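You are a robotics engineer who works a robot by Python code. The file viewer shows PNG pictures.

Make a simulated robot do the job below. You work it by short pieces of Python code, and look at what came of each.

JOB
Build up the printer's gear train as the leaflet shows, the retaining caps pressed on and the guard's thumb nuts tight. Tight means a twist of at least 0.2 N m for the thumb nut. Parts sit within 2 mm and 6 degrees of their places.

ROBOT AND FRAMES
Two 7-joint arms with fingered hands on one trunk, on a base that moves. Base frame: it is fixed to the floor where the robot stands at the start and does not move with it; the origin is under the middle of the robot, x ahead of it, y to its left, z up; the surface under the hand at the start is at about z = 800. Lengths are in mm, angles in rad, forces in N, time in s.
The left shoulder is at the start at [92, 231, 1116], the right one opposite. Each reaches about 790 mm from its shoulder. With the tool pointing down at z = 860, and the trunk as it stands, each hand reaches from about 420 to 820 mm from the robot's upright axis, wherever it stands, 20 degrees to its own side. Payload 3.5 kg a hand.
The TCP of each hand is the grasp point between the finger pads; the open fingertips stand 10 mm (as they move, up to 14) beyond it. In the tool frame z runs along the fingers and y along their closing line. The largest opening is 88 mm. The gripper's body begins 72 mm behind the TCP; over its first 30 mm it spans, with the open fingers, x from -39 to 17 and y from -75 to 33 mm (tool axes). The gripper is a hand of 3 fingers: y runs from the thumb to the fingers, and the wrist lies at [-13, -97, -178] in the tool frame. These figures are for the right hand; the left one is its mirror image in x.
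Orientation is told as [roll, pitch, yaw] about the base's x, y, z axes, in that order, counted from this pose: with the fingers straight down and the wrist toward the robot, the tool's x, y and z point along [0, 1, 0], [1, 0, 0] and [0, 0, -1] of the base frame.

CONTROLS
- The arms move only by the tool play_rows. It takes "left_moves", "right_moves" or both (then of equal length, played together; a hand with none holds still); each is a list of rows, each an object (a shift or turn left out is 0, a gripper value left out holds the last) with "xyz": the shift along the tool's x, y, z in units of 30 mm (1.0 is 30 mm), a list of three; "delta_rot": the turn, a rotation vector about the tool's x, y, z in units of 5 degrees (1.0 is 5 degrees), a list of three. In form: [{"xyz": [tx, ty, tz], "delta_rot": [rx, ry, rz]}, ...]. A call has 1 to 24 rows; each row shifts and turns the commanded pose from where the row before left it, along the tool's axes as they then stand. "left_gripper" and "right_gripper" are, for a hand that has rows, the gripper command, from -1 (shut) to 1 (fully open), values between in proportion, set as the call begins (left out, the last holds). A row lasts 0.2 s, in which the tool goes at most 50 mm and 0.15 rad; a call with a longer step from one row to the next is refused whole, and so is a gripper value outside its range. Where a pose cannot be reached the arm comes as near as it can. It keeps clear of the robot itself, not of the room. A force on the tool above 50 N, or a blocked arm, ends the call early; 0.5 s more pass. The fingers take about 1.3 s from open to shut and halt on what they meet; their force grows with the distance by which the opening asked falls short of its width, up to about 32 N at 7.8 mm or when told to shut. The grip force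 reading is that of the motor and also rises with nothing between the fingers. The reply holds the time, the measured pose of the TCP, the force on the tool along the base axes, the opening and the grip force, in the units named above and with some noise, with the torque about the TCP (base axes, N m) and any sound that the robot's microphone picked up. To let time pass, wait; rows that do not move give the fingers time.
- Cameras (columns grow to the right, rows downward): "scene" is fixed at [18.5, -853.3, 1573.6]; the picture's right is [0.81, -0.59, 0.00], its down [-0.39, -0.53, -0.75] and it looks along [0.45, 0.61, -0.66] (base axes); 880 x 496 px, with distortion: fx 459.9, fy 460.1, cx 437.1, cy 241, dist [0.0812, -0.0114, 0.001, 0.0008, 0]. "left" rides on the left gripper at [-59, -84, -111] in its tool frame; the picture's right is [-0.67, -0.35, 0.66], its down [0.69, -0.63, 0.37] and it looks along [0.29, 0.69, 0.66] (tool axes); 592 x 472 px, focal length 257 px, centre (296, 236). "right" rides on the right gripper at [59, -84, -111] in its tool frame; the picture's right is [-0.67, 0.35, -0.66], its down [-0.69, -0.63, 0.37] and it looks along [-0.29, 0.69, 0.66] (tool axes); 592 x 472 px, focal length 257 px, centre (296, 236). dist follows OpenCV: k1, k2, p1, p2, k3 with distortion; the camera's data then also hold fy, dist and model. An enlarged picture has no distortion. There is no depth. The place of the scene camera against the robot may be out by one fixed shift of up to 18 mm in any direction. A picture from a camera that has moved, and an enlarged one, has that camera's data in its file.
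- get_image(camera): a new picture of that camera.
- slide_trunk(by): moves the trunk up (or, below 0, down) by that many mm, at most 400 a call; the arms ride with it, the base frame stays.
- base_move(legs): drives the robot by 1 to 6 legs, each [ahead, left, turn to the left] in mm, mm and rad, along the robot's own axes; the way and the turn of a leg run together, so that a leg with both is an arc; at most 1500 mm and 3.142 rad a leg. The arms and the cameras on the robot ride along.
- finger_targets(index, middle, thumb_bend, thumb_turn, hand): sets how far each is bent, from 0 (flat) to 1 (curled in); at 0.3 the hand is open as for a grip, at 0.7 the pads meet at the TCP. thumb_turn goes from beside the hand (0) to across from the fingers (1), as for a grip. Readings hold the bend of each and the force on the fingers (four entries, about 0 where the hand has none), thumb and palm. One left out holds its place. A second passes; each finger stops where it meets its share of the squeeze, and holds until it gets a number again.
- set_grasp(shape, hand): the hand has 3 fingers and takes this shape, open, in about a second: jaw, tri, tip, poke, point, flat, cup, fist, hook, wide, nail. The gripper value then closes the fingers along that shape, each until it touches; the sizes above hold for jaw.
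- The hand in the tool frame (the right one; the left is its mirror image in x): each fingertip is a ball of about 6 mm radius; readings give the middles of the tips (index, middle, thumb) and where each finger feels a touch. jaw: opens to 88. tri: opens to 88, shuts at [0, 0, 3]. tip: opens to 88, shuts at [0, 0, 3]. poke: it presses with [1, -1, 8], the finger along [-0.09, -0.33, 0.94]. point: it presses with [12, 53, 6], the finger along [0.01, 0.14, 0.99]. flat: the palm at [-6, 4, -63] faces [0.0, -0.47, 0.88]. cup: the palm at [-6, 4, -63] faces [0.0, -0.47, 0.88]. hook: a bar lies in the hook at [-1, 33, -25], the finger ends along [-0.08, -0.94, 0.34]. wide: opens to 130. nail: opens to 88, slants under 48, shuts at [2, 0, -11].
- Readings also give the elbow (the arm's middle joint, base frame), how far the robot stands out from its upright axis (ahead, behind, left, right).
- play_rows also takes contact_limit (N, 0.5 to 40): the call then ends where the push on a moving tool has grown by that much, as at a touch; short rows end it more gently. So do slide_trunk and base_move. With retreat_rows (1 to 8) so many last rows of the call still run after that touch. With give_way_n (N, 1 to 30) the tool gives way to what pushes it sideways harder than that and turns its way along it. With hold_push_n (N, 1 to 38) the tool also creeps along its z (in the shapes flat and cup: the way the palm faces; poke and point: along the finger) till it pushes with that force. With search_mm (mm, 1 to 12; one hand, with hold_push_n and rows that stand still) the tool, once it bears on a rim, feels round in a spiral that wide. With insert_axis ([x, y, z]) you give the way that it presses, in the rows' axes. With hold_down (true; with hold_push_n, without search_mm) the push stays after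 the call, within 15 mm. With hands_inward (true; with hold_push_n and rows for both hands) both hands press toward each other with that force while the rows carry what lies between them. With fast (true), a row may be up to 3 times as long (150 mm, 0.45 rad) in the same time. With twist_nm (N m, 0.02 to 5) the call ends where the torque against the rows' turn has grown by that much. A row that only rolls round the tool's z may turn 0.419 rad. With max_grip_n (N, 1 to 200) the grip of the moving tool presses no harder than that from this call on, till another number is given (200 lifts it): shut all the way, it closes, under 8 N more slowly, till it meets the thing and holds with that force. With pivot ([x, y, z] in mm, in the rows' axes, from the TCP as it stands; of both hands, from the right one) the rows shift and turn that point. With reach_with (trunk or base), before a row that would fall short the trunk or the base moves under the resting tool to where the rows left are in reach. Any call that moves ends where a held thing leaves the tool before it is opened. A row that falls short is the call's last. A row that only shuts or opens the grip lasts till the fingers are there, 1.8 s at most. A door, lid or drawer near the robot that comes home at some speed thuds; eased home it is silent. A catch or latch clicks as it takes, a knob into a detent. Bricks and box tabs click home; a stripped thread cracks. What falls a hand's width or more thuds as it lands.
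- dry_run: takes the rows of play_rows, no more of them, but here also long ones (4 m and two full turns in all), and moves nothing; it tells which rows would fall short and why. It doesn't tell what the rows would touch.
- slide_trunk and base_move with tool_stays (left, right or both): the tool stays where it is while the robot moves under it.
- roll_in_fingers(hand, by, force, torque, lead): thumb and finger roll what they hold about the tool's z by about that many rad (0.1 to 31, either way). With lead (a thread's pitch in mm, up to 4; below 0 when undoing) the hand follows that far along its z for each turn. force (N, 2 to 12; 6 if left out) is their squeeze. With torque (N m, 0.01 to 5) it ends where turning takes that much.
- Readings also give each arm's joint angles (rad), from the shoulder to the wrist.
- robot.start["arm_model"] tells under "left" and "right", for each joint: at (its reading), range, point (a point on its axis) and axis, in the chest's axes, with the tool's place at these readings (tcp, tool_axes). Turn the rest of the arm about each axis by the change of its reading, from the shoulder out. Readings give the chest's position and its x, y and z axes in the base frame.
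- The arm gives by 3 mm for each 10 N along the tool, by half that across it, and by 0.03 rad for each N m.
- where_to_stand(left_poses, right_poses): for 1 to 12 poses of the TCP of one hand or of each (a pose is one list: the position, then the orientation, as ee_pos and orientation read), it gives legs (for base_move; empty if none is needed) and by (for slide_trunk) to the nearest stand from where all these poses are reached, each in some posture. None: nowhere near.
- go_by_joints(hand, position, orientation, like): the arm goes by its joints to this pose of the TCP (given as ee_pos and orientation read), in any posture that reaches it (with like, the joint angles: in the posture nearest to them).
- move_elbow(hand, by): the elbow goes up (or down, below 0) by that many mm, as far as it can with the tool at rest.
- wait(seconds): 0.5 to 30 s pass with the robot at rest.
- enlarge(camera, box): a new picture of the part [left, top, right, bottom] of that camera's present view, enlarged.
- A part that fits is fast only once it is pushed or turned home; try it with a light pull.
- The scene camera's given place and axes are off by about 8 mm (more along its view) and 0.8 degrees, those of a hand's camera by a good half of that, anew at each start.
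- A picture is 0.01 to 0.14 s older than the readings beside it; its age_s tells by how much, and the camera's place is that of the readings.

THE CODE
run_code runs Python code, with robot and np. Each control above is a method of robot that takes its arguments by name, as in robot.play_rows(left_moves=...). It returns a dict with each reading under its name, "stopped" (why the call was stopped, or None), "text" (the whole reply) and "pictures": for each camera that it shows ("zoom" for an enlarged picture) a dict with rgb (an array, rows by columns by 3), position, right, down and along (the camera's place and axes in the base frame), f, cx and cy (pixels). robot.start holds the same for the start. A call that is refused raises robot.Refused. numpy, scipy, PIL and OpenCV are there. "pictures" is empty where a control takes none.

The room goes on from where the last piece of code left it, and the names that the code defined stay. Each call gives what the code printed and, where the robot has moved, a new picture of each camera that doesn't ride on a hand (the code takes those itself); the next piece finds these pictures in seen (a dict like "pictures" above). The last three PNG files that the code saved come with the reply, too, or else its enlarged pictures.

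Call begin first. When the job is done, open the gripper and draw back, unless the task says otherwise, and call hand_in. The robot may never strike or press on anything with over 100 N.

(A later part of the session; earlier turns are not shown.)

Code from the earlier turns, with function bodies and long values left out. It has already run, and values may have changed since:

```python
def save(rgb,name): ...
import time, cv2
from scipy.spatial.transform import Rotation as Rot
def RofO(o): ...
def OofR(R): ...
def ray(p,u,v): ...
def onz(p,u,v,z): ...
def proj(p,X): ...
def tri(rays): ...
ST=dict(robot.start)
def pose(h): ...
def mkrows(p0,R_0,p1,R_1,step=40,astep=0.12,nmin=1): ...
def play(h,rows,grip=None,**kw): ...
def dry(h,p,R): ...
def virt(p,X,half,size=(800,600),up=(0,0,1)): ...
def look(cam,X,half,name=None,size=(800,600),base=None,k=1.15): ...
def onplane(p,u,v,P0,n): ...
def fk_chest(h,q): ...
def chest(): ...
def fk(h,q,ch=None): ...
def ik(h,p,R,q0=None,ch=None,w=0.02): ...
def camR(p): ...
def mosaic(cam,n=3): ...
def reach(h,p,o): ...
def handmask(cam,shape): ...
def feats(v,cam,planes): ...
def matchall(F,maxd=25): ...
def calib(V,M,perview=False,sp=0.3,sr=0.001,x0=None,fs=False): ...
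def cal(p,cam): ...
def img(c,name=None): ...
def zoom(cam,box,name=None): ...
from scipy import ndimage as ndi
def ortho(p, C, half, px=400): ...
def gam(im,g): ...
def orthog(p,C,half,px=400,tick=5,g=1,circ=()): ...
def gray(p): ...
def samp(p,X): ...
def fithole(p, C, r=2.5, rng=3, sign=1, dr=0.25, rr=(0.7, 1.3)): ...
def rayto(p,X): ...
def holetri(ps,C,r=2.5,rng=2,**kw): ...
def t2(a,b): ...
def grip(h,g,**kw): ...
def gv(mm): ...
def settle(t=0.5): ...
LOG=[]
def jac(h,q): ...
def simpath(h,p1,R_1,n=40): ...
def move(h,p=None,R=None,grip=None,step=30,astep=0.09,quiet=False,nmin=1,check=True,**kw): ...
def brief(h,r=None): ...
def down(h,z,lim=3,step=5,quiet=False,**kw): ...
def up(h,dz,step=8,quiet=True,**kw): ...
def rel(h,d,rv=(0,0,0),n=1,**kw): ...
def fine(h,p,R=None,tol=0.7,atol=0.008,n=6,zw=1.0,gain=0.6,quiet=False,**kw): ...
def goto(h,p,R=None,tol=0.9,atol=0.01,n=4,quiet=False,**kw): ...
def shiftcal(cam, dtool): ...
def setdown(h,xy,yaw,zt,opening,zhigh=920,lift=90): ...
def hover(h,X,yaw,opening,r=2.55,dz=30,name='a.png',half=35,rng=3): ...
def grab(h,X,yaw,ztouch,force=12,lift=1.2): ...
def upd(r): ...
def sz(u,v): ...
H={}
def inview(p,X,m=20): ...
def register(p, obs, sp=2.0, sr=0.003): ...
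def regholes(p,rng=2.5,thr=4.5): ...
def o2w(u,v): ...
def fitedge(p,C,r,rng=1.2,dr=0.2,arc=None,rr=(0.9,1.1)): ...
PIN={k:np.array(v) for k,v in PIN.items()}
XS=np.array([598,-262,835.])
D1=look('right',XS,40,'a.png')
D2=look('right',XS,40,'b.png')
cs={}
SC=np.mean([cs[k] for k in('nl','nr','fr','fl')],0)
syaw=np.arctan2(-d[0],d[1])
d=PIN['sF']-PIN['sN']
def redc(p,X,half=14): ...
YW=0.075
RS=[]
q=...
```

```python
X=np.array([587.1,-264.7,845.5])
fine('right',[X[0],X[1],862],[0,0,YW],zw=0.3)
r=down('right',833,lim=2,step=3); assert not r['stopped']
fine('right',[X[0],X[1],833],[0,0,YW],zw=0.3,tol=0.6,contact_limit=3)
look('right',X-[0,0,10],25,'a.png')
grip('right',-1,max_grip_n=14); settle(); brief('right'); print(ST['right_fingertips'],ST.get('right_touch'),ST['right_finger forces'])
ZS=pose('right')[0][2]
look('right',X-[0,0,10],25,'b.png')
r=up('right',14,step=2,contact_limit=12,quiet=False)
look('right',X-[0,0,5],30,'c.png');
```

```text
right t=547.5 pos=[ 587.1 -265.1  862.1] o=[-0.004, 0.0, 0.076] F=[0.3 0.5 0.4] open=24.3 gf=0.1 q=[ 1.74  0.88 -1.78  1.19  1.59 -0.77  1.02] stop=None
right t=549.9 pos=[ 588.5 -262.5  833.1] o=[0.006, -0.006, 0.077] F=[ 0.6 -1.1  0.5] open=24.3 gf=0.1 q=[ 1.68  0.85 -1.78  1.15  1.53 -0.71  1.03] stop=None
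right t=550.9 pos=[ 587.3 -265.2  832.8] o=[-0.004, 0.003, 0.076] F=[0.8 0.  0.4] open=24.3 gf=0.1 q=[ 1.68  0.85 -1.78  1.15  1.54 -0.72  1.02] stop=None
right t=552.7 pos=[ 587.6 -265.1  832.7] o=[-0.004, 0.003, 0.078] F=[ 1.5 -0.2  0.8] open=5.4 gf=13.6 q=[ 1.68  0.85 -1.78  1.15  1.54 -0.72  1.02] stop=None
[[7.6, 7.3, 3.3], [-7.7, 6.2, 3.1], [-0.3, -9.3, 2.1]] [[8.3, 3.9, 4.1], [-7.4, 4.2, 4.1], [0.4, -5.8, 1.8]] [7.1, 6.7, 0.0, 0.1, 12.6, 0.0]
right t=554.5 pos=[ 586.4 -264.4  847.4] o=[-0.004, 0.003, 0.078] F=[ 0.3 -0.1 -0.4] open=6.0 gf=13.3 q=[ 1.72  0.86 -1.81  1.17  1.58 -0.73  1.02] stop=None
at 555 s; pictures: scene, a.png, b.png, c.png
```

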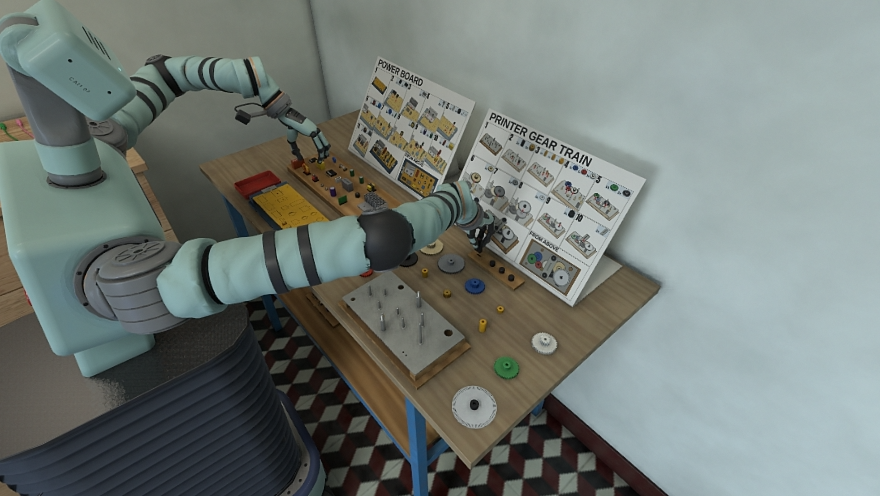

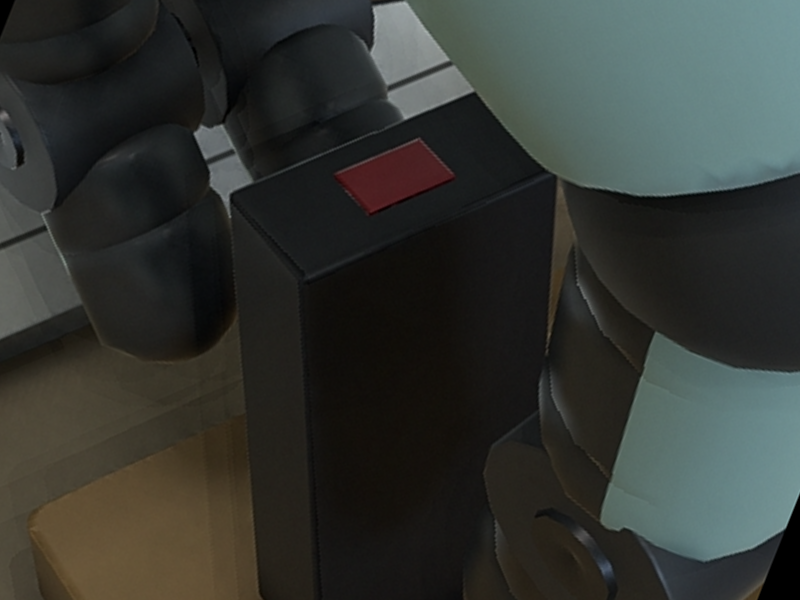

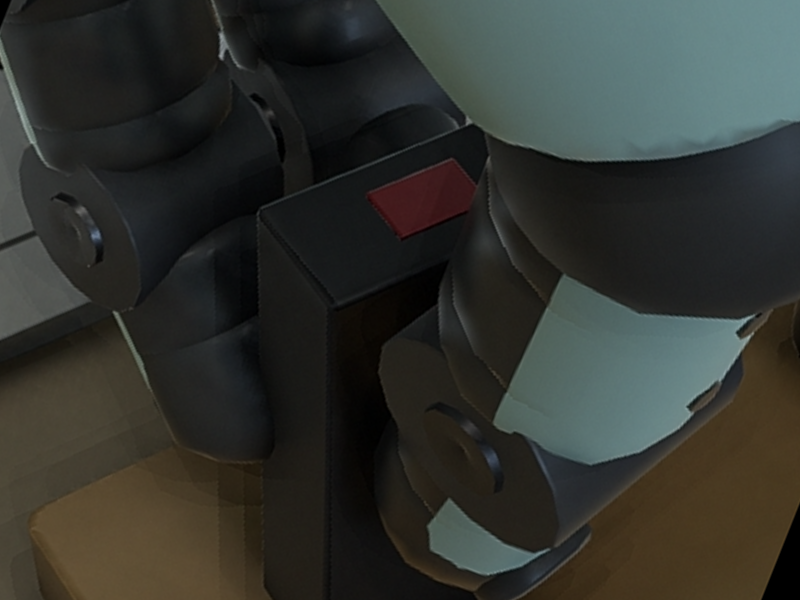

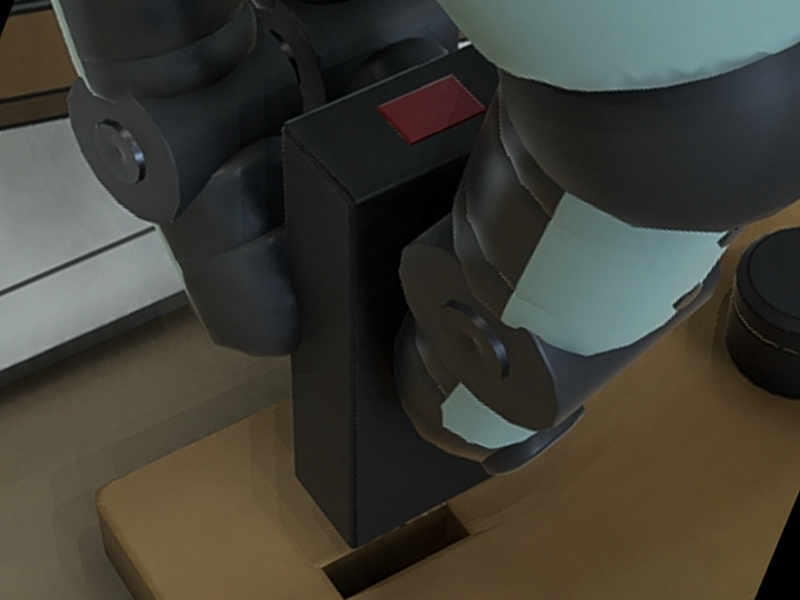

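```python
up('right',30,step=6)
move('right',[540,-280,950],[0,0,YW],step=15)
move('right',[330,-340,1000],[0,0,YW],step=25)
move('left',[400,-100,960],[0,0,-1.4])
move('left',[400,-180,900],[0,0,-1.4],step=12); settle()
p=img('left','a.png')
E1=look('left',pose('right')[0]+[3,-5,-5],55,'b.png',base=p,size=(800,800))
E2=look('right',pose('right')[0]+[0,0,-8],28,'c.png')
```

```text
right t=557.8 pos=[ 541.8 -280.7  949.8] o=[0.003, -0.004, 0.077] F=[ 0.3  0.1 -1.4] open=6.0 gf=14.2 q=[ 1.98  1.14 -1.83  1.52  1.68 -0.92  1.11] stop=None
right t=561.0 pos=[ 328.8 -339.9  996.7] o=[0.003, -0.002, 0.077] F=[-0.5  0.4 -0.1] open=6.5 gf=14.6 q=[ 2.15  1.85 -1.79  2.38  1.68 -1.22  1.33] stop=None
left t=563.6 pos=[ 399.2 -100.6  959. ] o=[0.0, 0.003, -1.403] F=[ 0.5  0.  -0.1] open=36.5 gf=0.0 q=[ 1.55  0.61 -0.94  1.57  1.96 -1.43  0.23] stop=None
left t=566.0 pos=[ 399.2 -179.5  901.9] o=[-0.002, 0.003, -1.403] F=[-0.9  0.3  0.6] open=36.5 gf=0.1 q=[ 1.54  0.36 -1.02  1.36  1.77 -1.32  0.19] stop=None
at 566 s; pictures: scene, a.png, b.png, c.png
```

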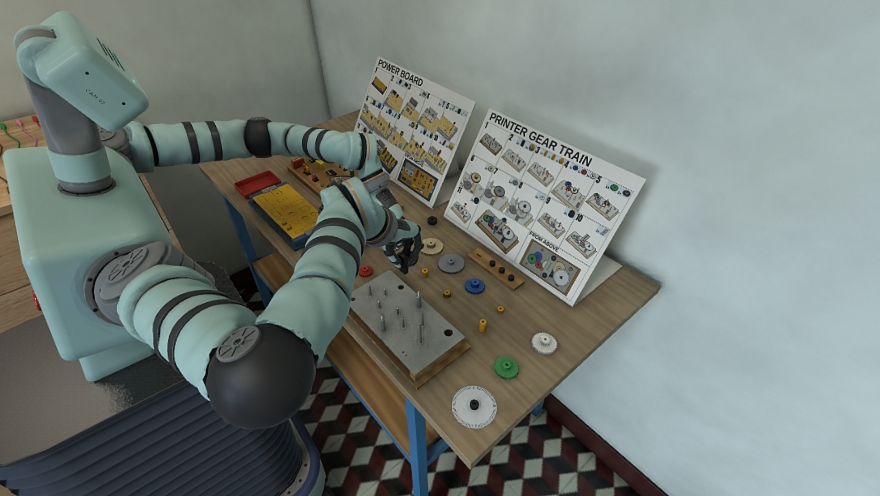

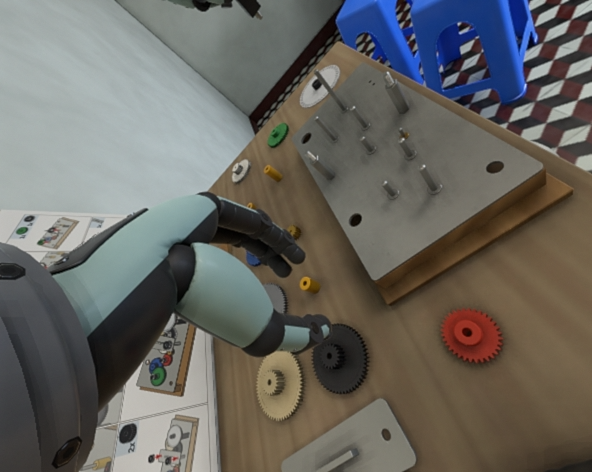

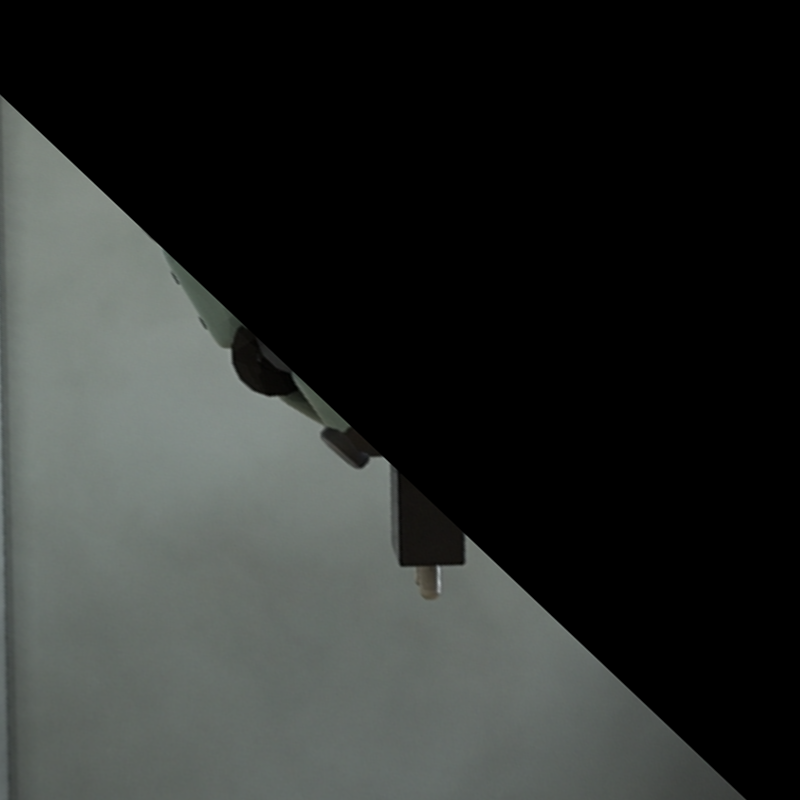

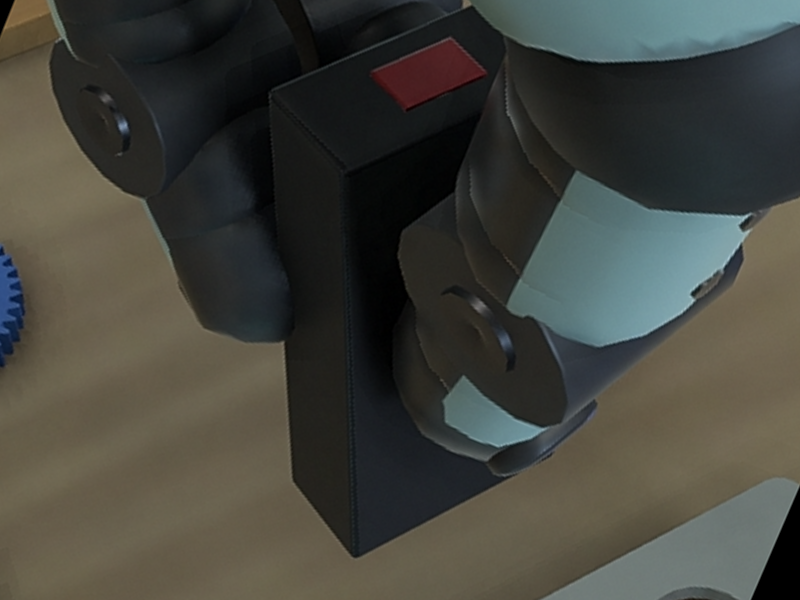

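```python
move('right',[328,-345,935],[0,0,YW],step=10); settle()
p=img('left')
E1=look('left',pose('right')[0]+[3,-5,10],55,'b.png',base=p,size=(800,800))
E1z=look('left',pose('right')[0]+[0,-5,-10],24,'a.png',base=p,size=(800,800))
E2=look('right',pose('right')[0]+[0,0,-8],28,'c.png')
```

```text
right t=568.3 pos=[ 326.4 -346.   935.8] o=[0.002, 0.004, 0.073] F=[0.2 0.  0.5] open=6.1 gf=14.2 q=[ 1.99  1.83 -1.85  2.41  1.4  -1.08  1.42] stop=None
at 569 s; pictures: scene, b.png, a.png, c.png
```

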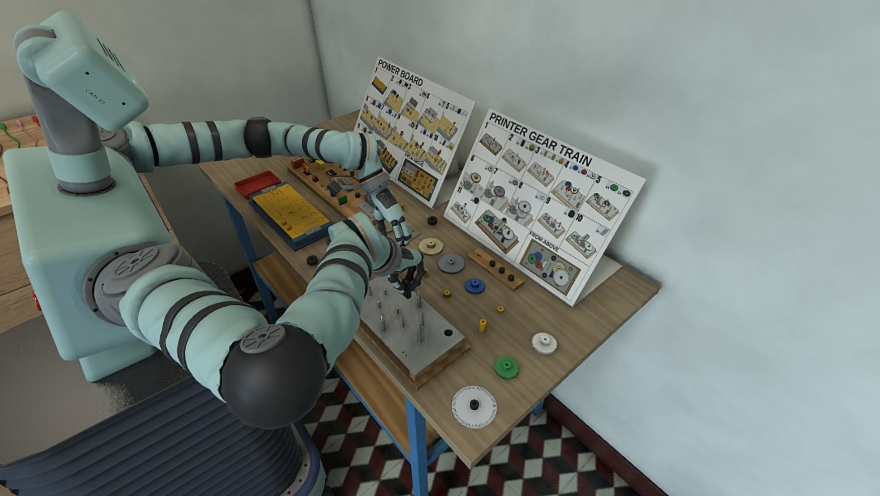

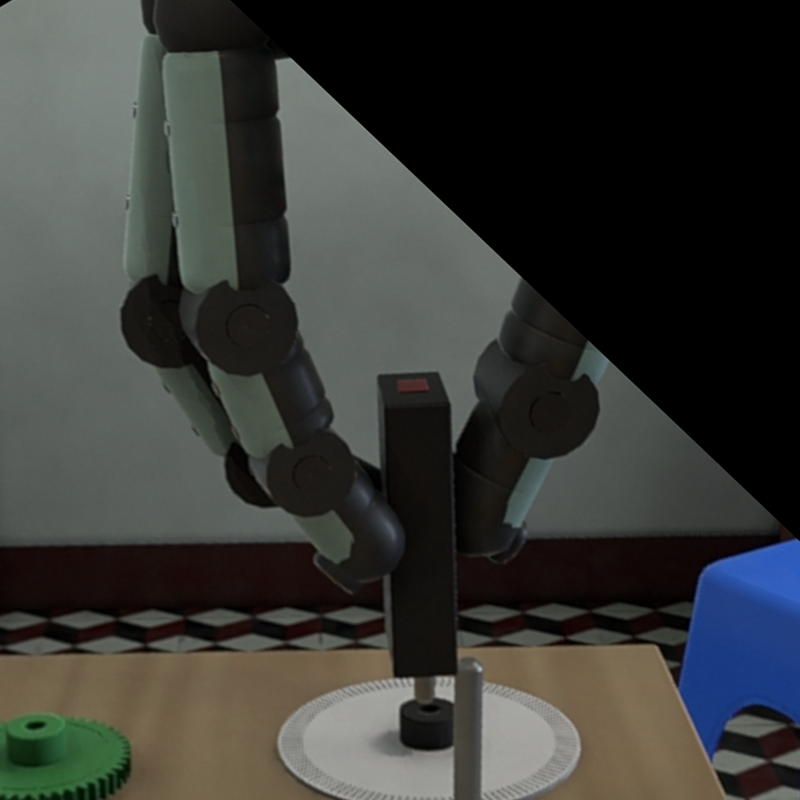

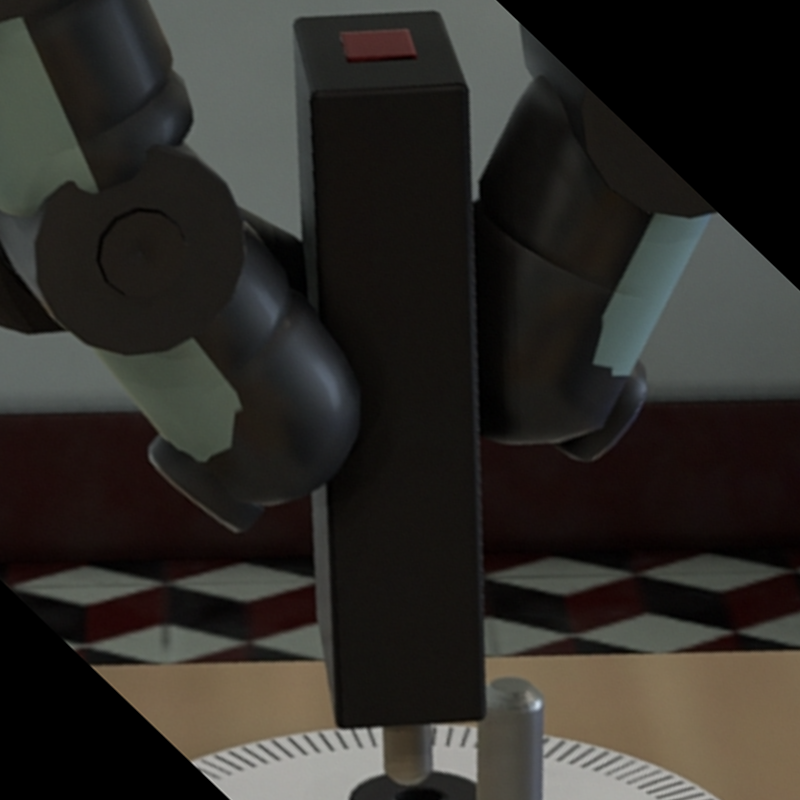

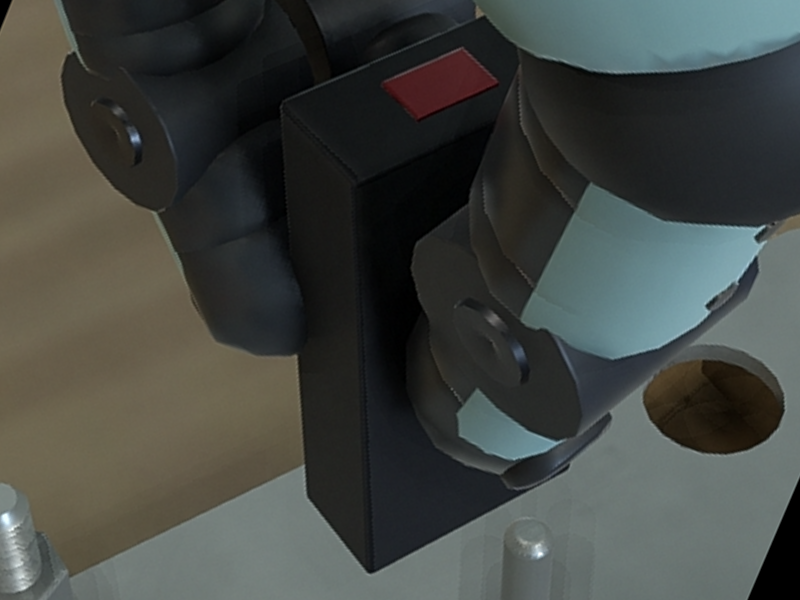

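```python
SH=(H['s1']+H['s2'])/2
OS=[0,-0.028,0.073]
move('right',[SH[0]+0.5,SH[1],935],OS,step=15)
r=down('right',866,lim=2,step=4); 
fine('right',[SH[0]+1,SH[1],865],OS,zw=0.3,contact_limit=3); settle()
move('left',[360,-235,915],[0,0,-1.45],step=10); settle()
pl=img('left'); pr=img('right')
F1=look('left',SH+[10,0,30],50,'a.png',base=pl,size=(800,800))
F2=look('right',SH+[0,0,10],28,'b.png',base=pr)
```

```text
right t=570.9 pos=[ 278.3 -404.4  936.1] o=[-0.005, -0.024, 0.074] F=[-0.6  0.5 -0.6] open=5.7 gf=14.4 q=[ 2.02  2.17 -1.93  2.5   1.43 -1.    1.11] stop=None
right t=575.0 pos=[ 278.1 -402.5  867.1] o=[-0.005, -0.024, 0.074] F=[ 0.2 -0.3  0.6] open=5.1 gf=14.4 q=[ 1.88  2.04 -2.1   2.48  0.96 -0.8   1.35] stop=None
right t=577.3 pos=[ 278.8 -403.3  864.6] o=[0.003, -0.029, 0.072] F=[-0.2 -0.3  0.3] open=4.8 gf=13.9 q=[ 1.88  2.04 -2.11  2.47  0.94 -0.78  1.35] stop=None
left t=580.2 pos=[ 360.9 -234.8  915.8] o=[-0.001, -0.001, -1.446] F=[-0.1  0.2  0. ] open=36.5 gf=0.1 q=[ 1.61  0.25 -1.04  1.35  1.75 -1.31  0.28] stop=None
at 581 s; pictures: scene, a.png, b.png
```

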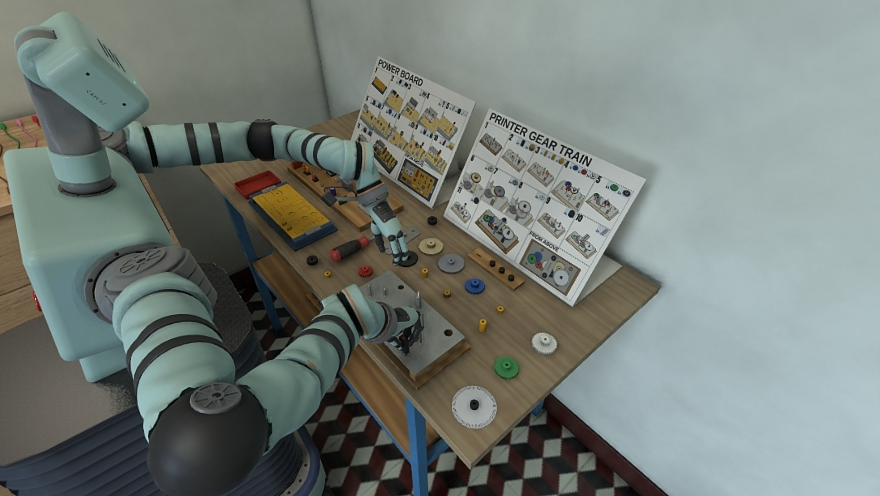

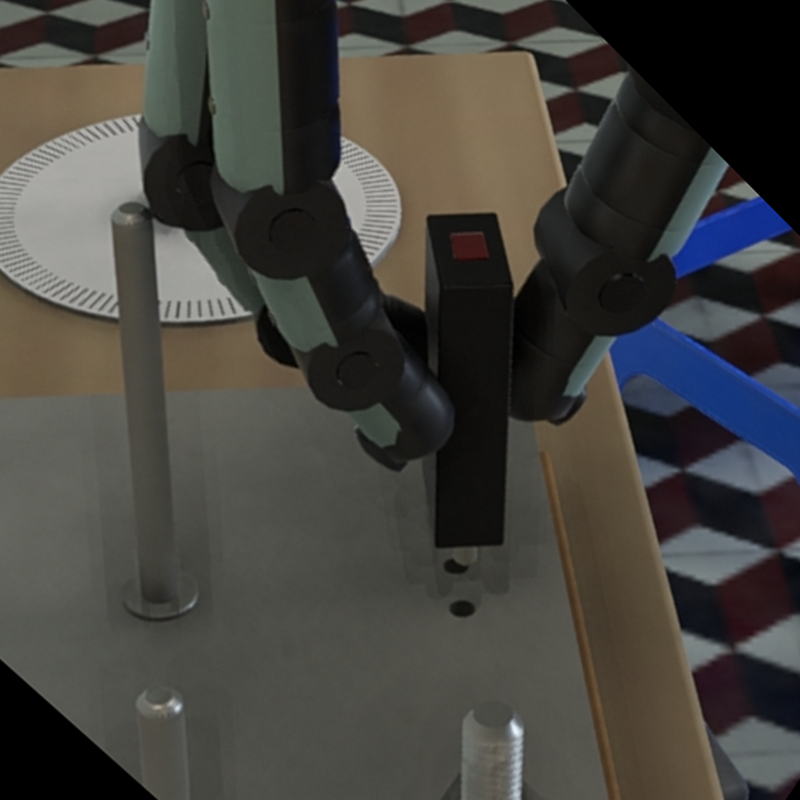

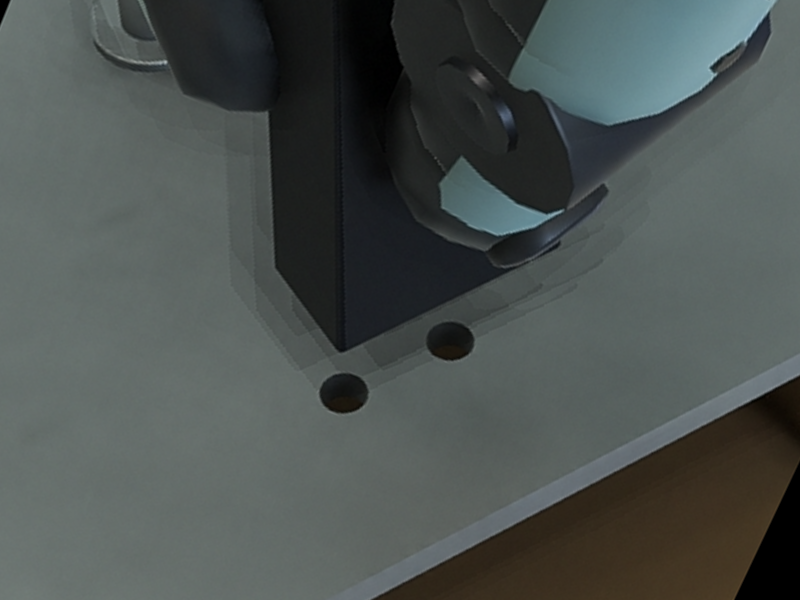

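```python
def regpts(q,pts,sp=5.,sr=0.002):
    return register(q,[(m,onz(q,u,v,m[2])) for m,(u,v) in pts],sp,sr)
gb=np.array([*PIN['gray'][:2],827.5])
F1r=regpts(F1,[(H['s1'],(462,608.5)),(H['s2'],(457,566)),(gb,(161,595)),(PIN['gray'],(131,208))]); print(F1r['reg'],F1r['rms'])
F2r=regpts(F2,[(H['s1'],(344,393)),(H['s2'],(450.5,341))],sp=1.0); print(F2r['reg'],F2r['rms'])
nl,e=tri([ray(F1r,503,544),ray(F2r,342,352)]);print(nl,e)
fl,e=tri([ray(F1r,437,547),ray(F2r,275,267)]);print(fl,e)
nr=onz(F2r,561,245,nl[2]); print(nr,np.linalg.norm(nr-nl),np.linalg.norm(fl-nl))
c=(fl+nr)/2; d=nl-nr; print('centre',c,'target',SH,'yaw',np.arctan2(-d[0],d[1]),np.arctan2(*(fl-nl)[[1,0]]),pose('right')[0])
top=onplane(F1r,512,287,nl,np.array([0,1.,0])); print('top nl',top)
```

```text
[-2.04  1.74 -0.08 -3.71 -0.03  0.07] 0.2248625204248924
[-0.85  0.25 -0.62  0.18  0.57  0.08] 0.018101054291378205
[ 272.33 -396.8   839.26] [0.044101328875224804, 0.04410132887526032]
[ 280.75 -395.81  839.55] [0.04806059638147023, 0.048060596381453484]
[ 273.6  -414.41  839.26] 17.654958379061533 8.483923022690545
centre [ 277.18 -405.11  839.41] target [ 277.48 -403.62  826.8 ] yaw 0.07211765292391575 0.11646212422627872 [ 278.8 -403.3  864.5]
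top nl [ 272.23 -396.8   877.73]
at 581 s; pictures: none, as the robot has not moved
```

```python
TG=np.array([279.1,-401.8])
r=down('right',859.5,lim=2,step=1.5); assert not r['stopped']
fine('right',[*TG,858.8],OS,zw=0.3,tol=0.45,n=10,contact_limit=3)
r=down('right',849,lim=3,step=0.8); print(ST['right_finger forces'],ST.get('right_touch'))
settle()
F1=look('left',SH+[10,0,25],45,'a.png',size=(800,800))
F2=look('right',SH+[0,0,10],28,'b.png')
```

```text
right t=581.9 pos=[ 277.7 -403.3  860.8] o=[0.003, -0.029, 0.072] F=[ 1.7  0.  -0.8] open=5.8 gf=13.8 q=[ 1.87  2.03 -2.12  2.47  0.9  -0.78  1.38] stop=None
right t=583.8 pos=[ 278.5 -402.4  859.4] o=[0.008, -0.033, 0.071] F=[-1.5 -0.3  0.1] open=4.7 gf=13.9 q=[ 1.86  2.02 -2.12  2.47  0.88 -0.77  1.4 ] stop=stopped in row 1 (right hand): the force on the tool changed by as much as was asked; the commanded pose now lies on the row's line, as far along as the tool got
right t=586.1 pos=[ 281.4 -403.2  855.3] o=[0.006, -0.033, 0.068] F=[-2.4 -1.8  3. ] open=4.7 gf=14.1 q=[ 1.85  2.01 -2.13  2.46  0.84 -0.76  1.44] stop=stopped in row 9 (right hand): the force on the tool changed by as much as was asked; the commanded pose now lies on the row's line, as far along as the tool got
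[5.3, 10.1, 0.0, 0.1, 12.9, 0.0] [[7.8, 2.9, 2.8], [-7.9, 2.5, 2.5], [-1.2, -6.1, 2.8]]
at 587 s; pictures: scene, a.png, b.png
```

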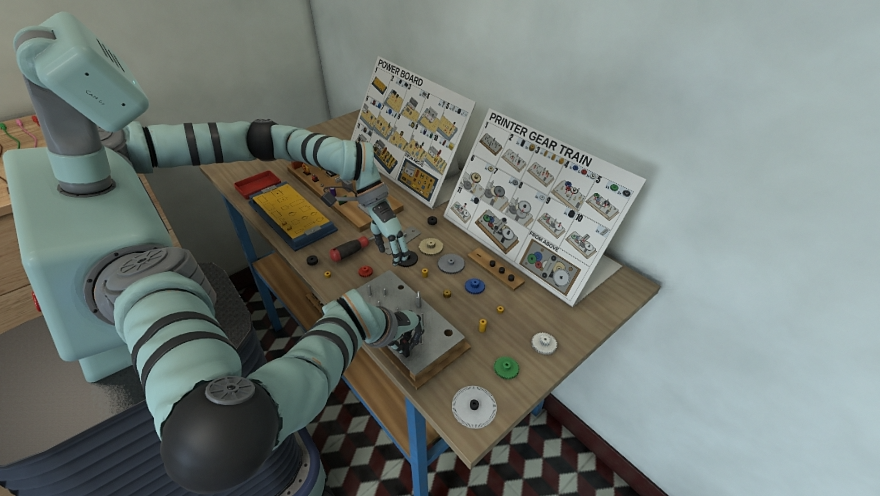

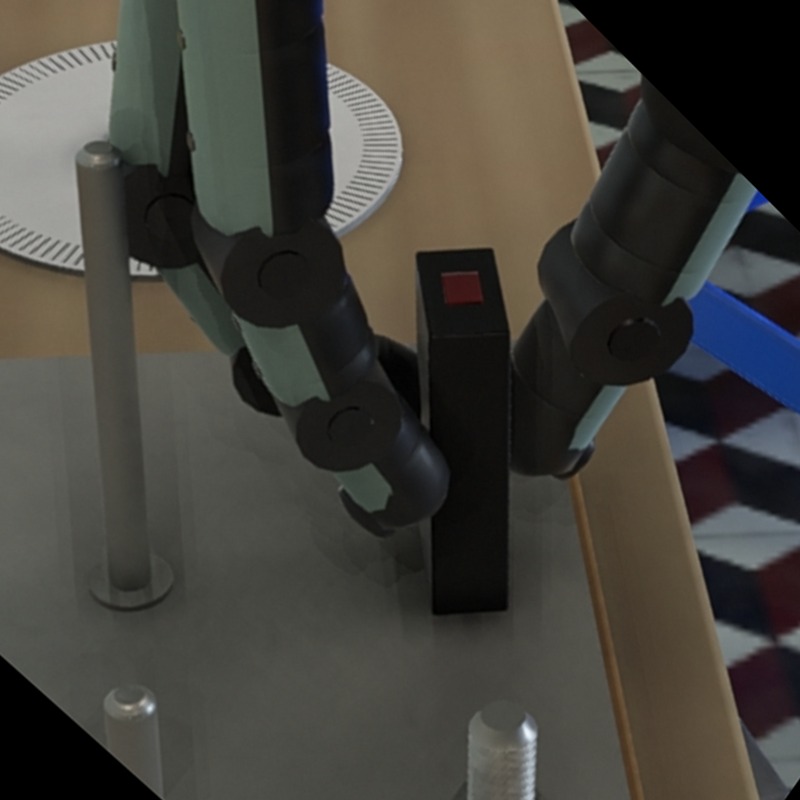

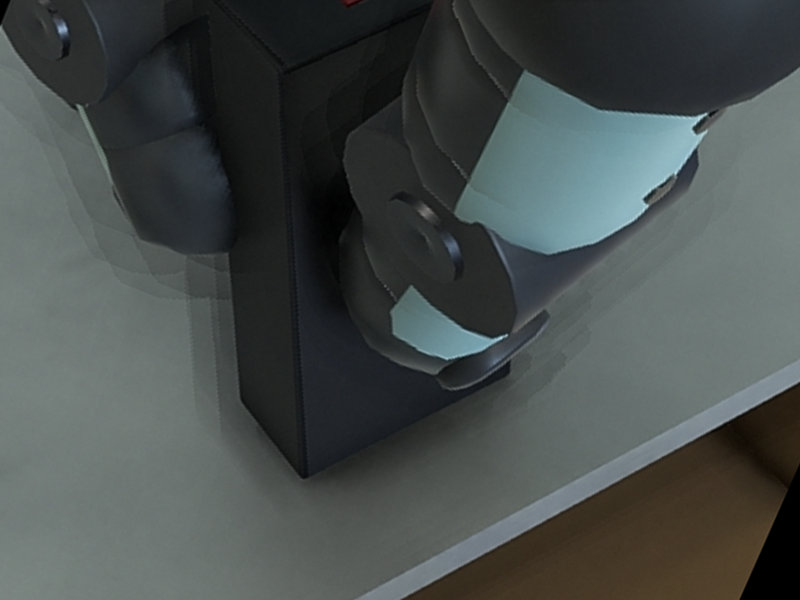

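```python
def applyreg(q,x):
    q=dict(q); R=Rot.from_rotvec(x[3:]/1000).as_matrix()@camR(q); q['position']=q['position']+x[:3]; q['right'],q['down'],q['along']=R.T; return q
F1r=regpts(applyreg(F1,F1r['reg']),[(gb,(131,581)),(PIN['gray'],(98,149))],sp=1); print(F1r['reg'])
F2b=applyreg(F2,F2r['reg'])
nl,e=tri([ray(F1r,507,609),ray(F2b,305,478)]);print(nl,e)
fl,e=tri([ray(F1r,432,613),ray(F2b,240,400)]);print(fl,e)
nr=onz(F2b,511,374,nl[2]); print('centre',(fl+nr)/2,SH); print(tri([ray(F1r,509,333),ray(F2b,284,72)]))
for l in LOG[-9:]: print(l['time'],l['right_ee_pos'],l['right_orientation'],l['right_wrist_force'],l['right_joint angles'])
```

```text
[-0.01 -0.58 -0.54 -0.31 -0.95 -0.07]
[ 272.55 -393.75  828.26] [1.2499784296098302, 1.2499784296097416]
[ 281.12 -392.88  828.26] [1.3695492718403135, 1.3695492718403564]
centre [ 276.76 -401.56  828.26] [ 277.48 -403.62  826.8 ]
(array([ 273.45, -394.22,  866.16]), [0.999235439596002, 0.999235439596276])
577.8 [278.8, -403.3, 864.5] [0.003, -0.029, 0.072] [-0.1, 0.7, -0.2] [1.876, 2.044, -2.108, 2.471, 0.937, -0.782, 1.351]
580.2 [278.8, -403.3, 864.5] [0.003, -0.029, 0.072] [-0.5, 0.1, -0.3] [1.876, 2.044, -2.108, 2.471, 0.939, -0.784, 1.353]
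580.7 [278.8, -403.3, 864.5] [0.003, -0.029, 0.072] [-0.4, 0.9, 0.4] [1.876, 2.044, -2.108, 2.471, 0.939, -0.784, 1.353]
581.9 [277.7, -403.3, 860.8] [0.003, -0.029, 0.072] [1.7, 0.0, -0.8] [1.868, 2.03, -2.121, 2.47, 0.899, -0.777, 1.384]
582.5 [278.1, -402.4, 859.3] [0.004, -0.029, 0.074] [-0.3, -0.6, 0.8] [1.864, 2.023, -2.124, 2.466, 0.883, -0.773, 1.396]
582.8 [278.1, -402.3, 859.3] [0.004, -0.032, 0.072] [-1.0, -0.6, 0.1] [1.864, 2.023, -2.126, 2.466, 0.881, -0.773, 1.4]
583.8 [278.5, -402.4, 859.4] [0.008, -0.033, 0.071] [-1.5, -0.3, 0.1] [1.862, 2.023, -2.124, 2.466, 0.88, -0.77, 1.401]
586.1 [281.4, -403.2, 855.3] [0.006, -0.033, 0.068] [-2.4, -1.8, 3.0] [1.85, 2.007, -2.135, 2.457, 0.836, -0.759, 1.435]
586.6 [281.4, -403.2, 855.3] [0.006, -0.033, 0.068] [-3.0, -2.6, 1.2] [1.85, 2.007, -2.135, 2.457, 0.836, -0.759, 1.435]
at 587 s; pictures: none, as the robot has not moved
```

```python
r=rel('right',(-1.5,0,0)); brief('right')
r=rel('right',(0,0,-6),n=8,contact_limit=7); brief('right'); print([l for l in r['text'].split('\n') if 'sound' in l or 'hear' in l])
settle(); brief('right')
F1=look('left',SH+[0,0,12],25,'a.png')
F2=look('right',SH+[0,0,10],28,'b.png')
```

```text
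right t=587.1 pos=[ 278.5 -402.3  855.1] o=[0.007, -0.034, 0.069] F=[-0.9 -0.9  0.5] open=4.7 gf=14.4 q=[ 1.85  2.01 -2.13  2.46  0.84 -0.76  1.43] stop=None
right t=588.7 pos=[ 278.5 -403.   853.1] o=[0.001, -0.028, 0.069] F=[0.  0.8 1.2] open=6.3 gf=14.2 q=[ 1.85  2.   -2.13  2.46  0.84 -0.77  1.43] stop=stopped in row 6 (right hand): the force on the tool changed by as much as was asked; the commanded pose now lies on the row's line, as far along as the tool got
['heard: snap']
right t=589.2 pos=[ 278.4 -402.9  853. ] o=[0.001, -0.028, 0.069] F=[ 1.9 -0.3  2.4] open=6.3 gf=14.1 q=[ 1.84  2.01 -2.13  2.46  0.84 -0.77  1.44] stop=None
at 589 s; pictures: scene, a.png, b.png
```

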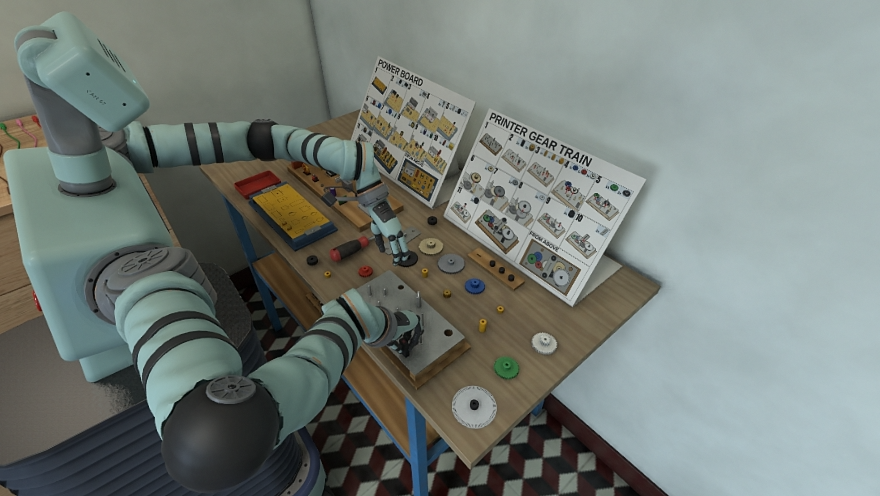

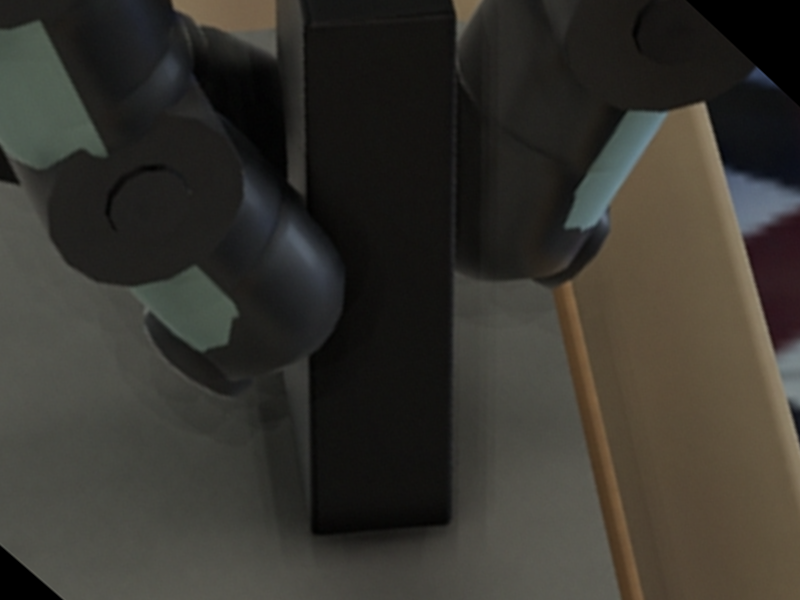

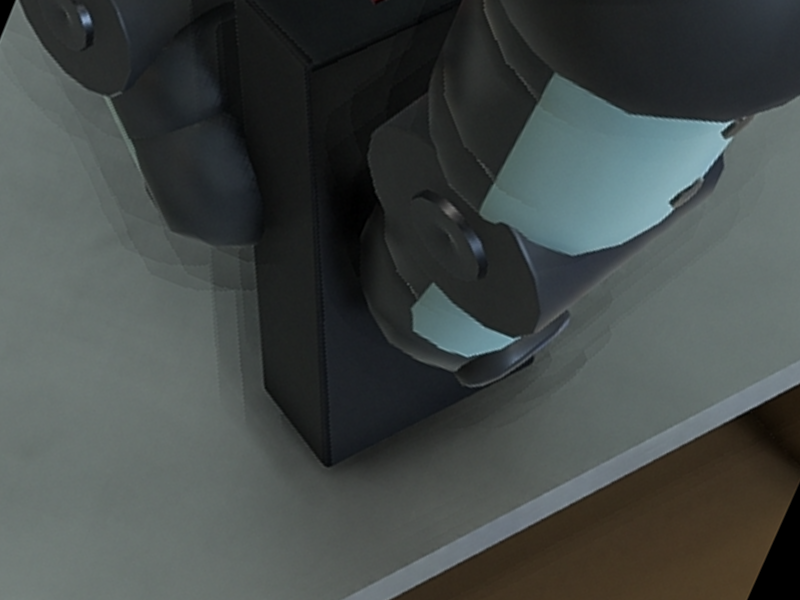

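```python
_play=play
def play(h,rows,grip=None,**kw):
    r=_play(h,rows,grip,**kw)
    for l in r['text'].split('\n'):
        if l.startswith('heard'): print('   >>',l)
    return r
r=rel('right',(0,0,-4),n=6,contact_limit=8); brief('right')
grip('right',gv(15)); rel('right',(-1.5,-1,0)); settle(); brief('right')
r=up('right',45,step=4,contact_limit=6,quiet=False)
up('right',30,step=10); settle()
F1=look('left',SH+[0,0,18],30,'a.png')
pr=mosaic('right',2); prr=regholes(pr)
save(orthog(prr,SH+[0,0,38.5],20,400,circ=[2]),'b.png')
```

```text
right t=591.0 pos=[ 278.4 -402.9  853. ] o=[0.001, -0.028, 0.069] F=[ 0.  -1.3  2.4] open=6.3 gf=14.4 q=[ 1.84  2.   -2.13  2.46  0.84 -0.77  1.44] stop=stopped in row 6 (right hand): the force on the tool changed by as much as was asked; the commanded pose now lies on the row's line, as far along as the tool got
right t=593.1 pos=[ 277.8 -405.7  852.3] o=[0.002, -0.026, 0.069] F=[-0.5 -2.9  0.2] open=14.4 gf=0.0 q=[ 1.84  2.01 -2.13  2.46  0.84 -0.76  1.43] stop=None
right t=595.8 pos=[ 276.4 -404.4  895.9] o=[0.001, -0.027, 0.072] F=[-0.4  0.7 -0.1] open=13.5 gf=0.1 q=[ 1.88  2.11 -1.97  2.5   1.17 -0.86  1.22] stop=None
1 [-0.16  0.36  0.04  0.17  0.06  0.18] 0.0
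at 597 s; pictures: scene, a.png, b.png
```

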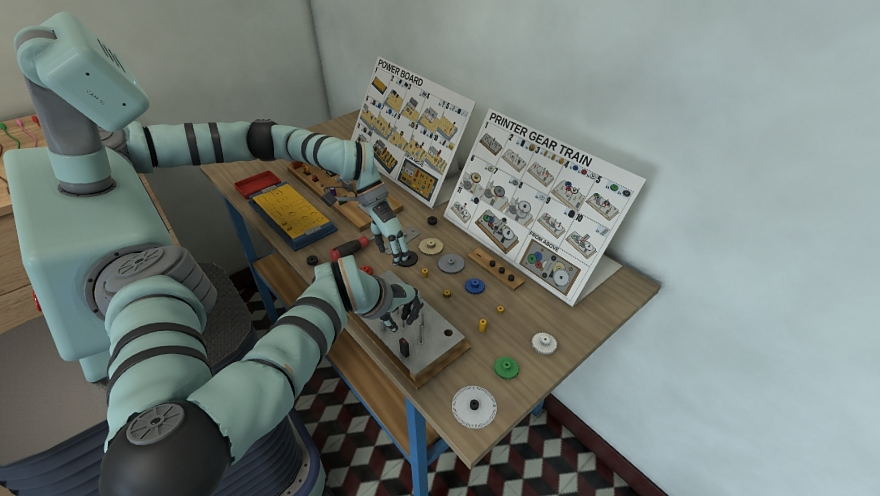

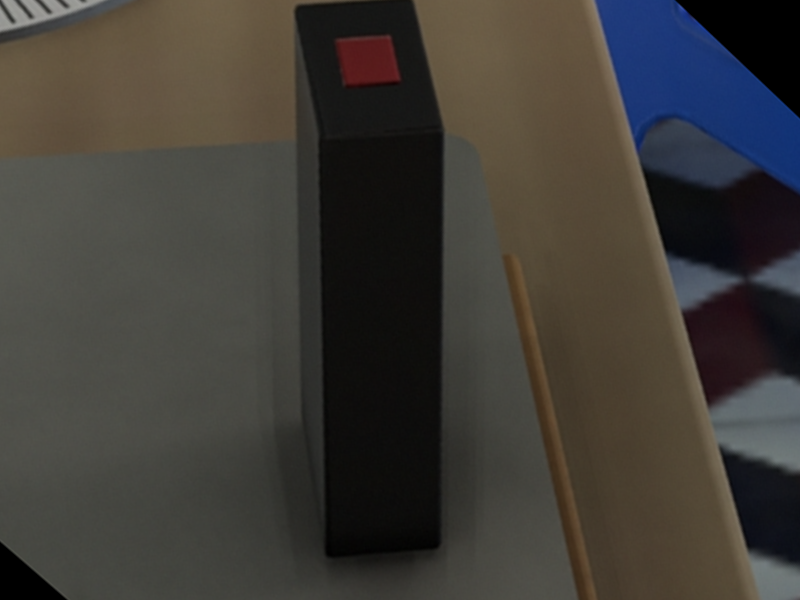

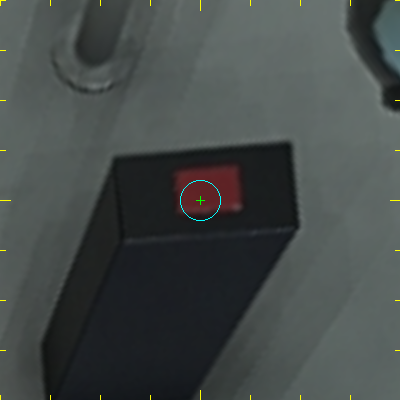

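```python
move('right',[300,-370,935],[0,0,-0.45],step=15); settle()
pr=mosaic('right',3); prr=regholes(pr)
pl=mosaic('left',3); 
off=np.array([-2,1.7,0,-3.7,0,0]); plr=regholes(applyreg(pl,off),rng=3,thr=3.3)
G1=virt(prr,SH+[0,0,15],30); G2=virt(plr,SH+[0,0,15],30)
def drawbox(q,pts,col=(0,255,0)):
    im=q['rgb'].copy()
    for P_ in pts:
        u,v=proj(q,P_); cv2.drawMarker(im,(int(round(u-.5)),int(round(v-.5))),col,cv2.MARKER_CROSS,10,1)
    return im
Rz=Rot.from_euler('z',0.0726).as_matrix()
cor=[SH+Rz@[a*4.3,b*8.85,z] for a in(-1,1) for b in(-1,1) for z in (0,38.4)]
save(drawbox(G1,cor),'a.png'); save(drawbox(G2,cor),'b.png')
```

```text
right t=600.6 pos=[ 300.  -369.   934.8] o=[0.004, -0.009, -0.453] F=[0.1 0.1 0.8] open=13.5 gf=0.0 q=[ 2.56  1.75 -2.46  2.51  1.39 -1.45  2.19] stop=None
2 [ 0.85 -0.02  1.3  -0.64 -0.72  0.83] 0.0
3 [-0.11  1.04  2.72  4.15  1.88  1.38] 0.03
at 601 s; pictures: scene, a.png, b.png
```

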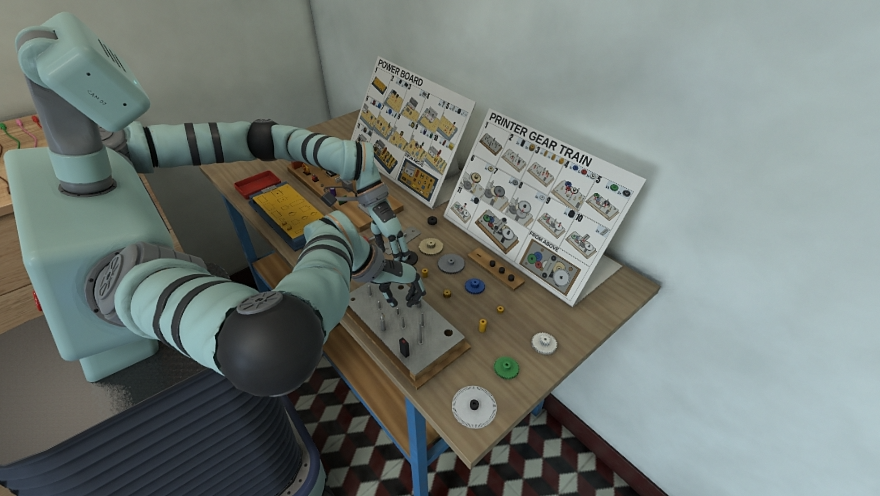

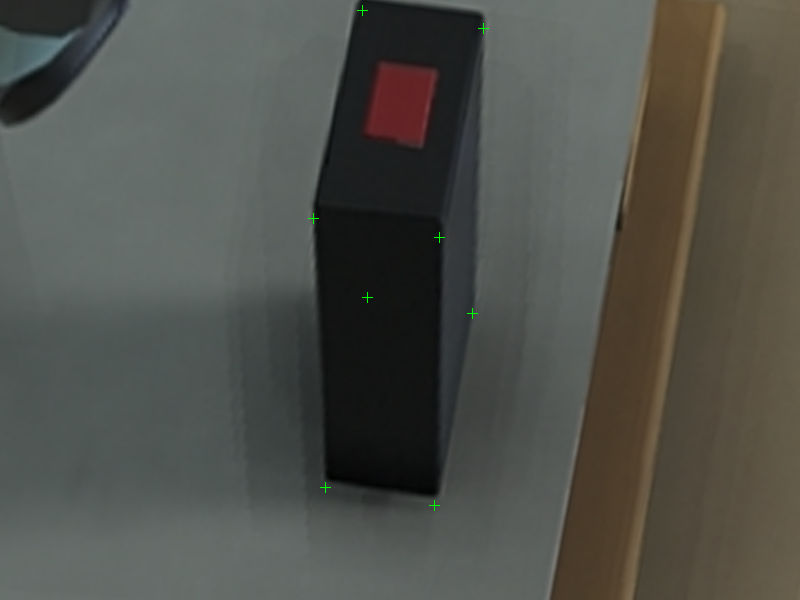

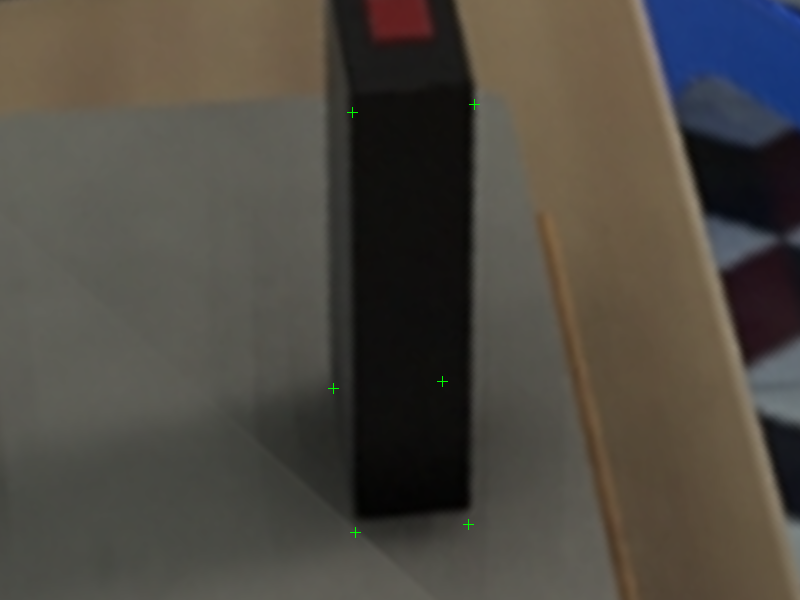

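```python
upd(robot.set_grasp(shape='poke',hand='right')); print(ST['right_fingertips'])
goto('right',[SH[0]+1,SH[1]-1,915],[0,0,0.07],step=10)
r=down('right',885,step=4)
fine('right',[SH[0]+0.5,SH[1]-1,884],[0,0,0.07],zw=0.3,n=2)
r=down('right',868,lim=3,step=1); print(ST.get('right_touch'))
look('left',SH+[0,0,25],35,'a.png')
```

```text
[[2.7, 2.8, 3.6], [-7.8, -2.2, -35.0], [10.1, 0.1, -32.8]]
right t=607.8 pos=[ 277.3 -404.2  914.5] o=[-0.003, 0.002, 0.073] F=[-0.5  0.5  0.6] open=0.0 gf=0.1 q=[ 2.18  2.16 -2.15  2.48  1.37 -1.02  1.12] stop=None
right t=609.8 pos=[ 276.7 -405.1  885.4] o=[-0.002, 0.005, 0.071] F=[0.5 0.2 0.4] open=0.0 gf=0.1 q=[ 2.06  2.11 -2.17  2.48  1.18 -0.9   1.2 ] stop=None
right t=611.1 pos=[ 278.3 -404.   884.4] o=[0.0, -0.003, 0.073] F=[0.5 0.  0.2] open=0.0 gf=0.2 q=[ 2.06  2.1  -2.17  2.48  1.16 -0.89  1.22] stop=None
right t=613.2 pos=[ 279.1 -406.4  878.2] o=[0.0, -0.003, 0.073] F=[ 0.4  0.  -0.1] open=0.0 gf=0.1 q=[ 1.96  2.07 -2.11  2.47  1.11 -0.85  1.24] stop=stopped in row 8 (right hand): the force on the tool changed by as much as was asked; the commanded pose now lies on the row's line, as far along as the tool got
None
at 613 s; pictures: scene, a.png
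```

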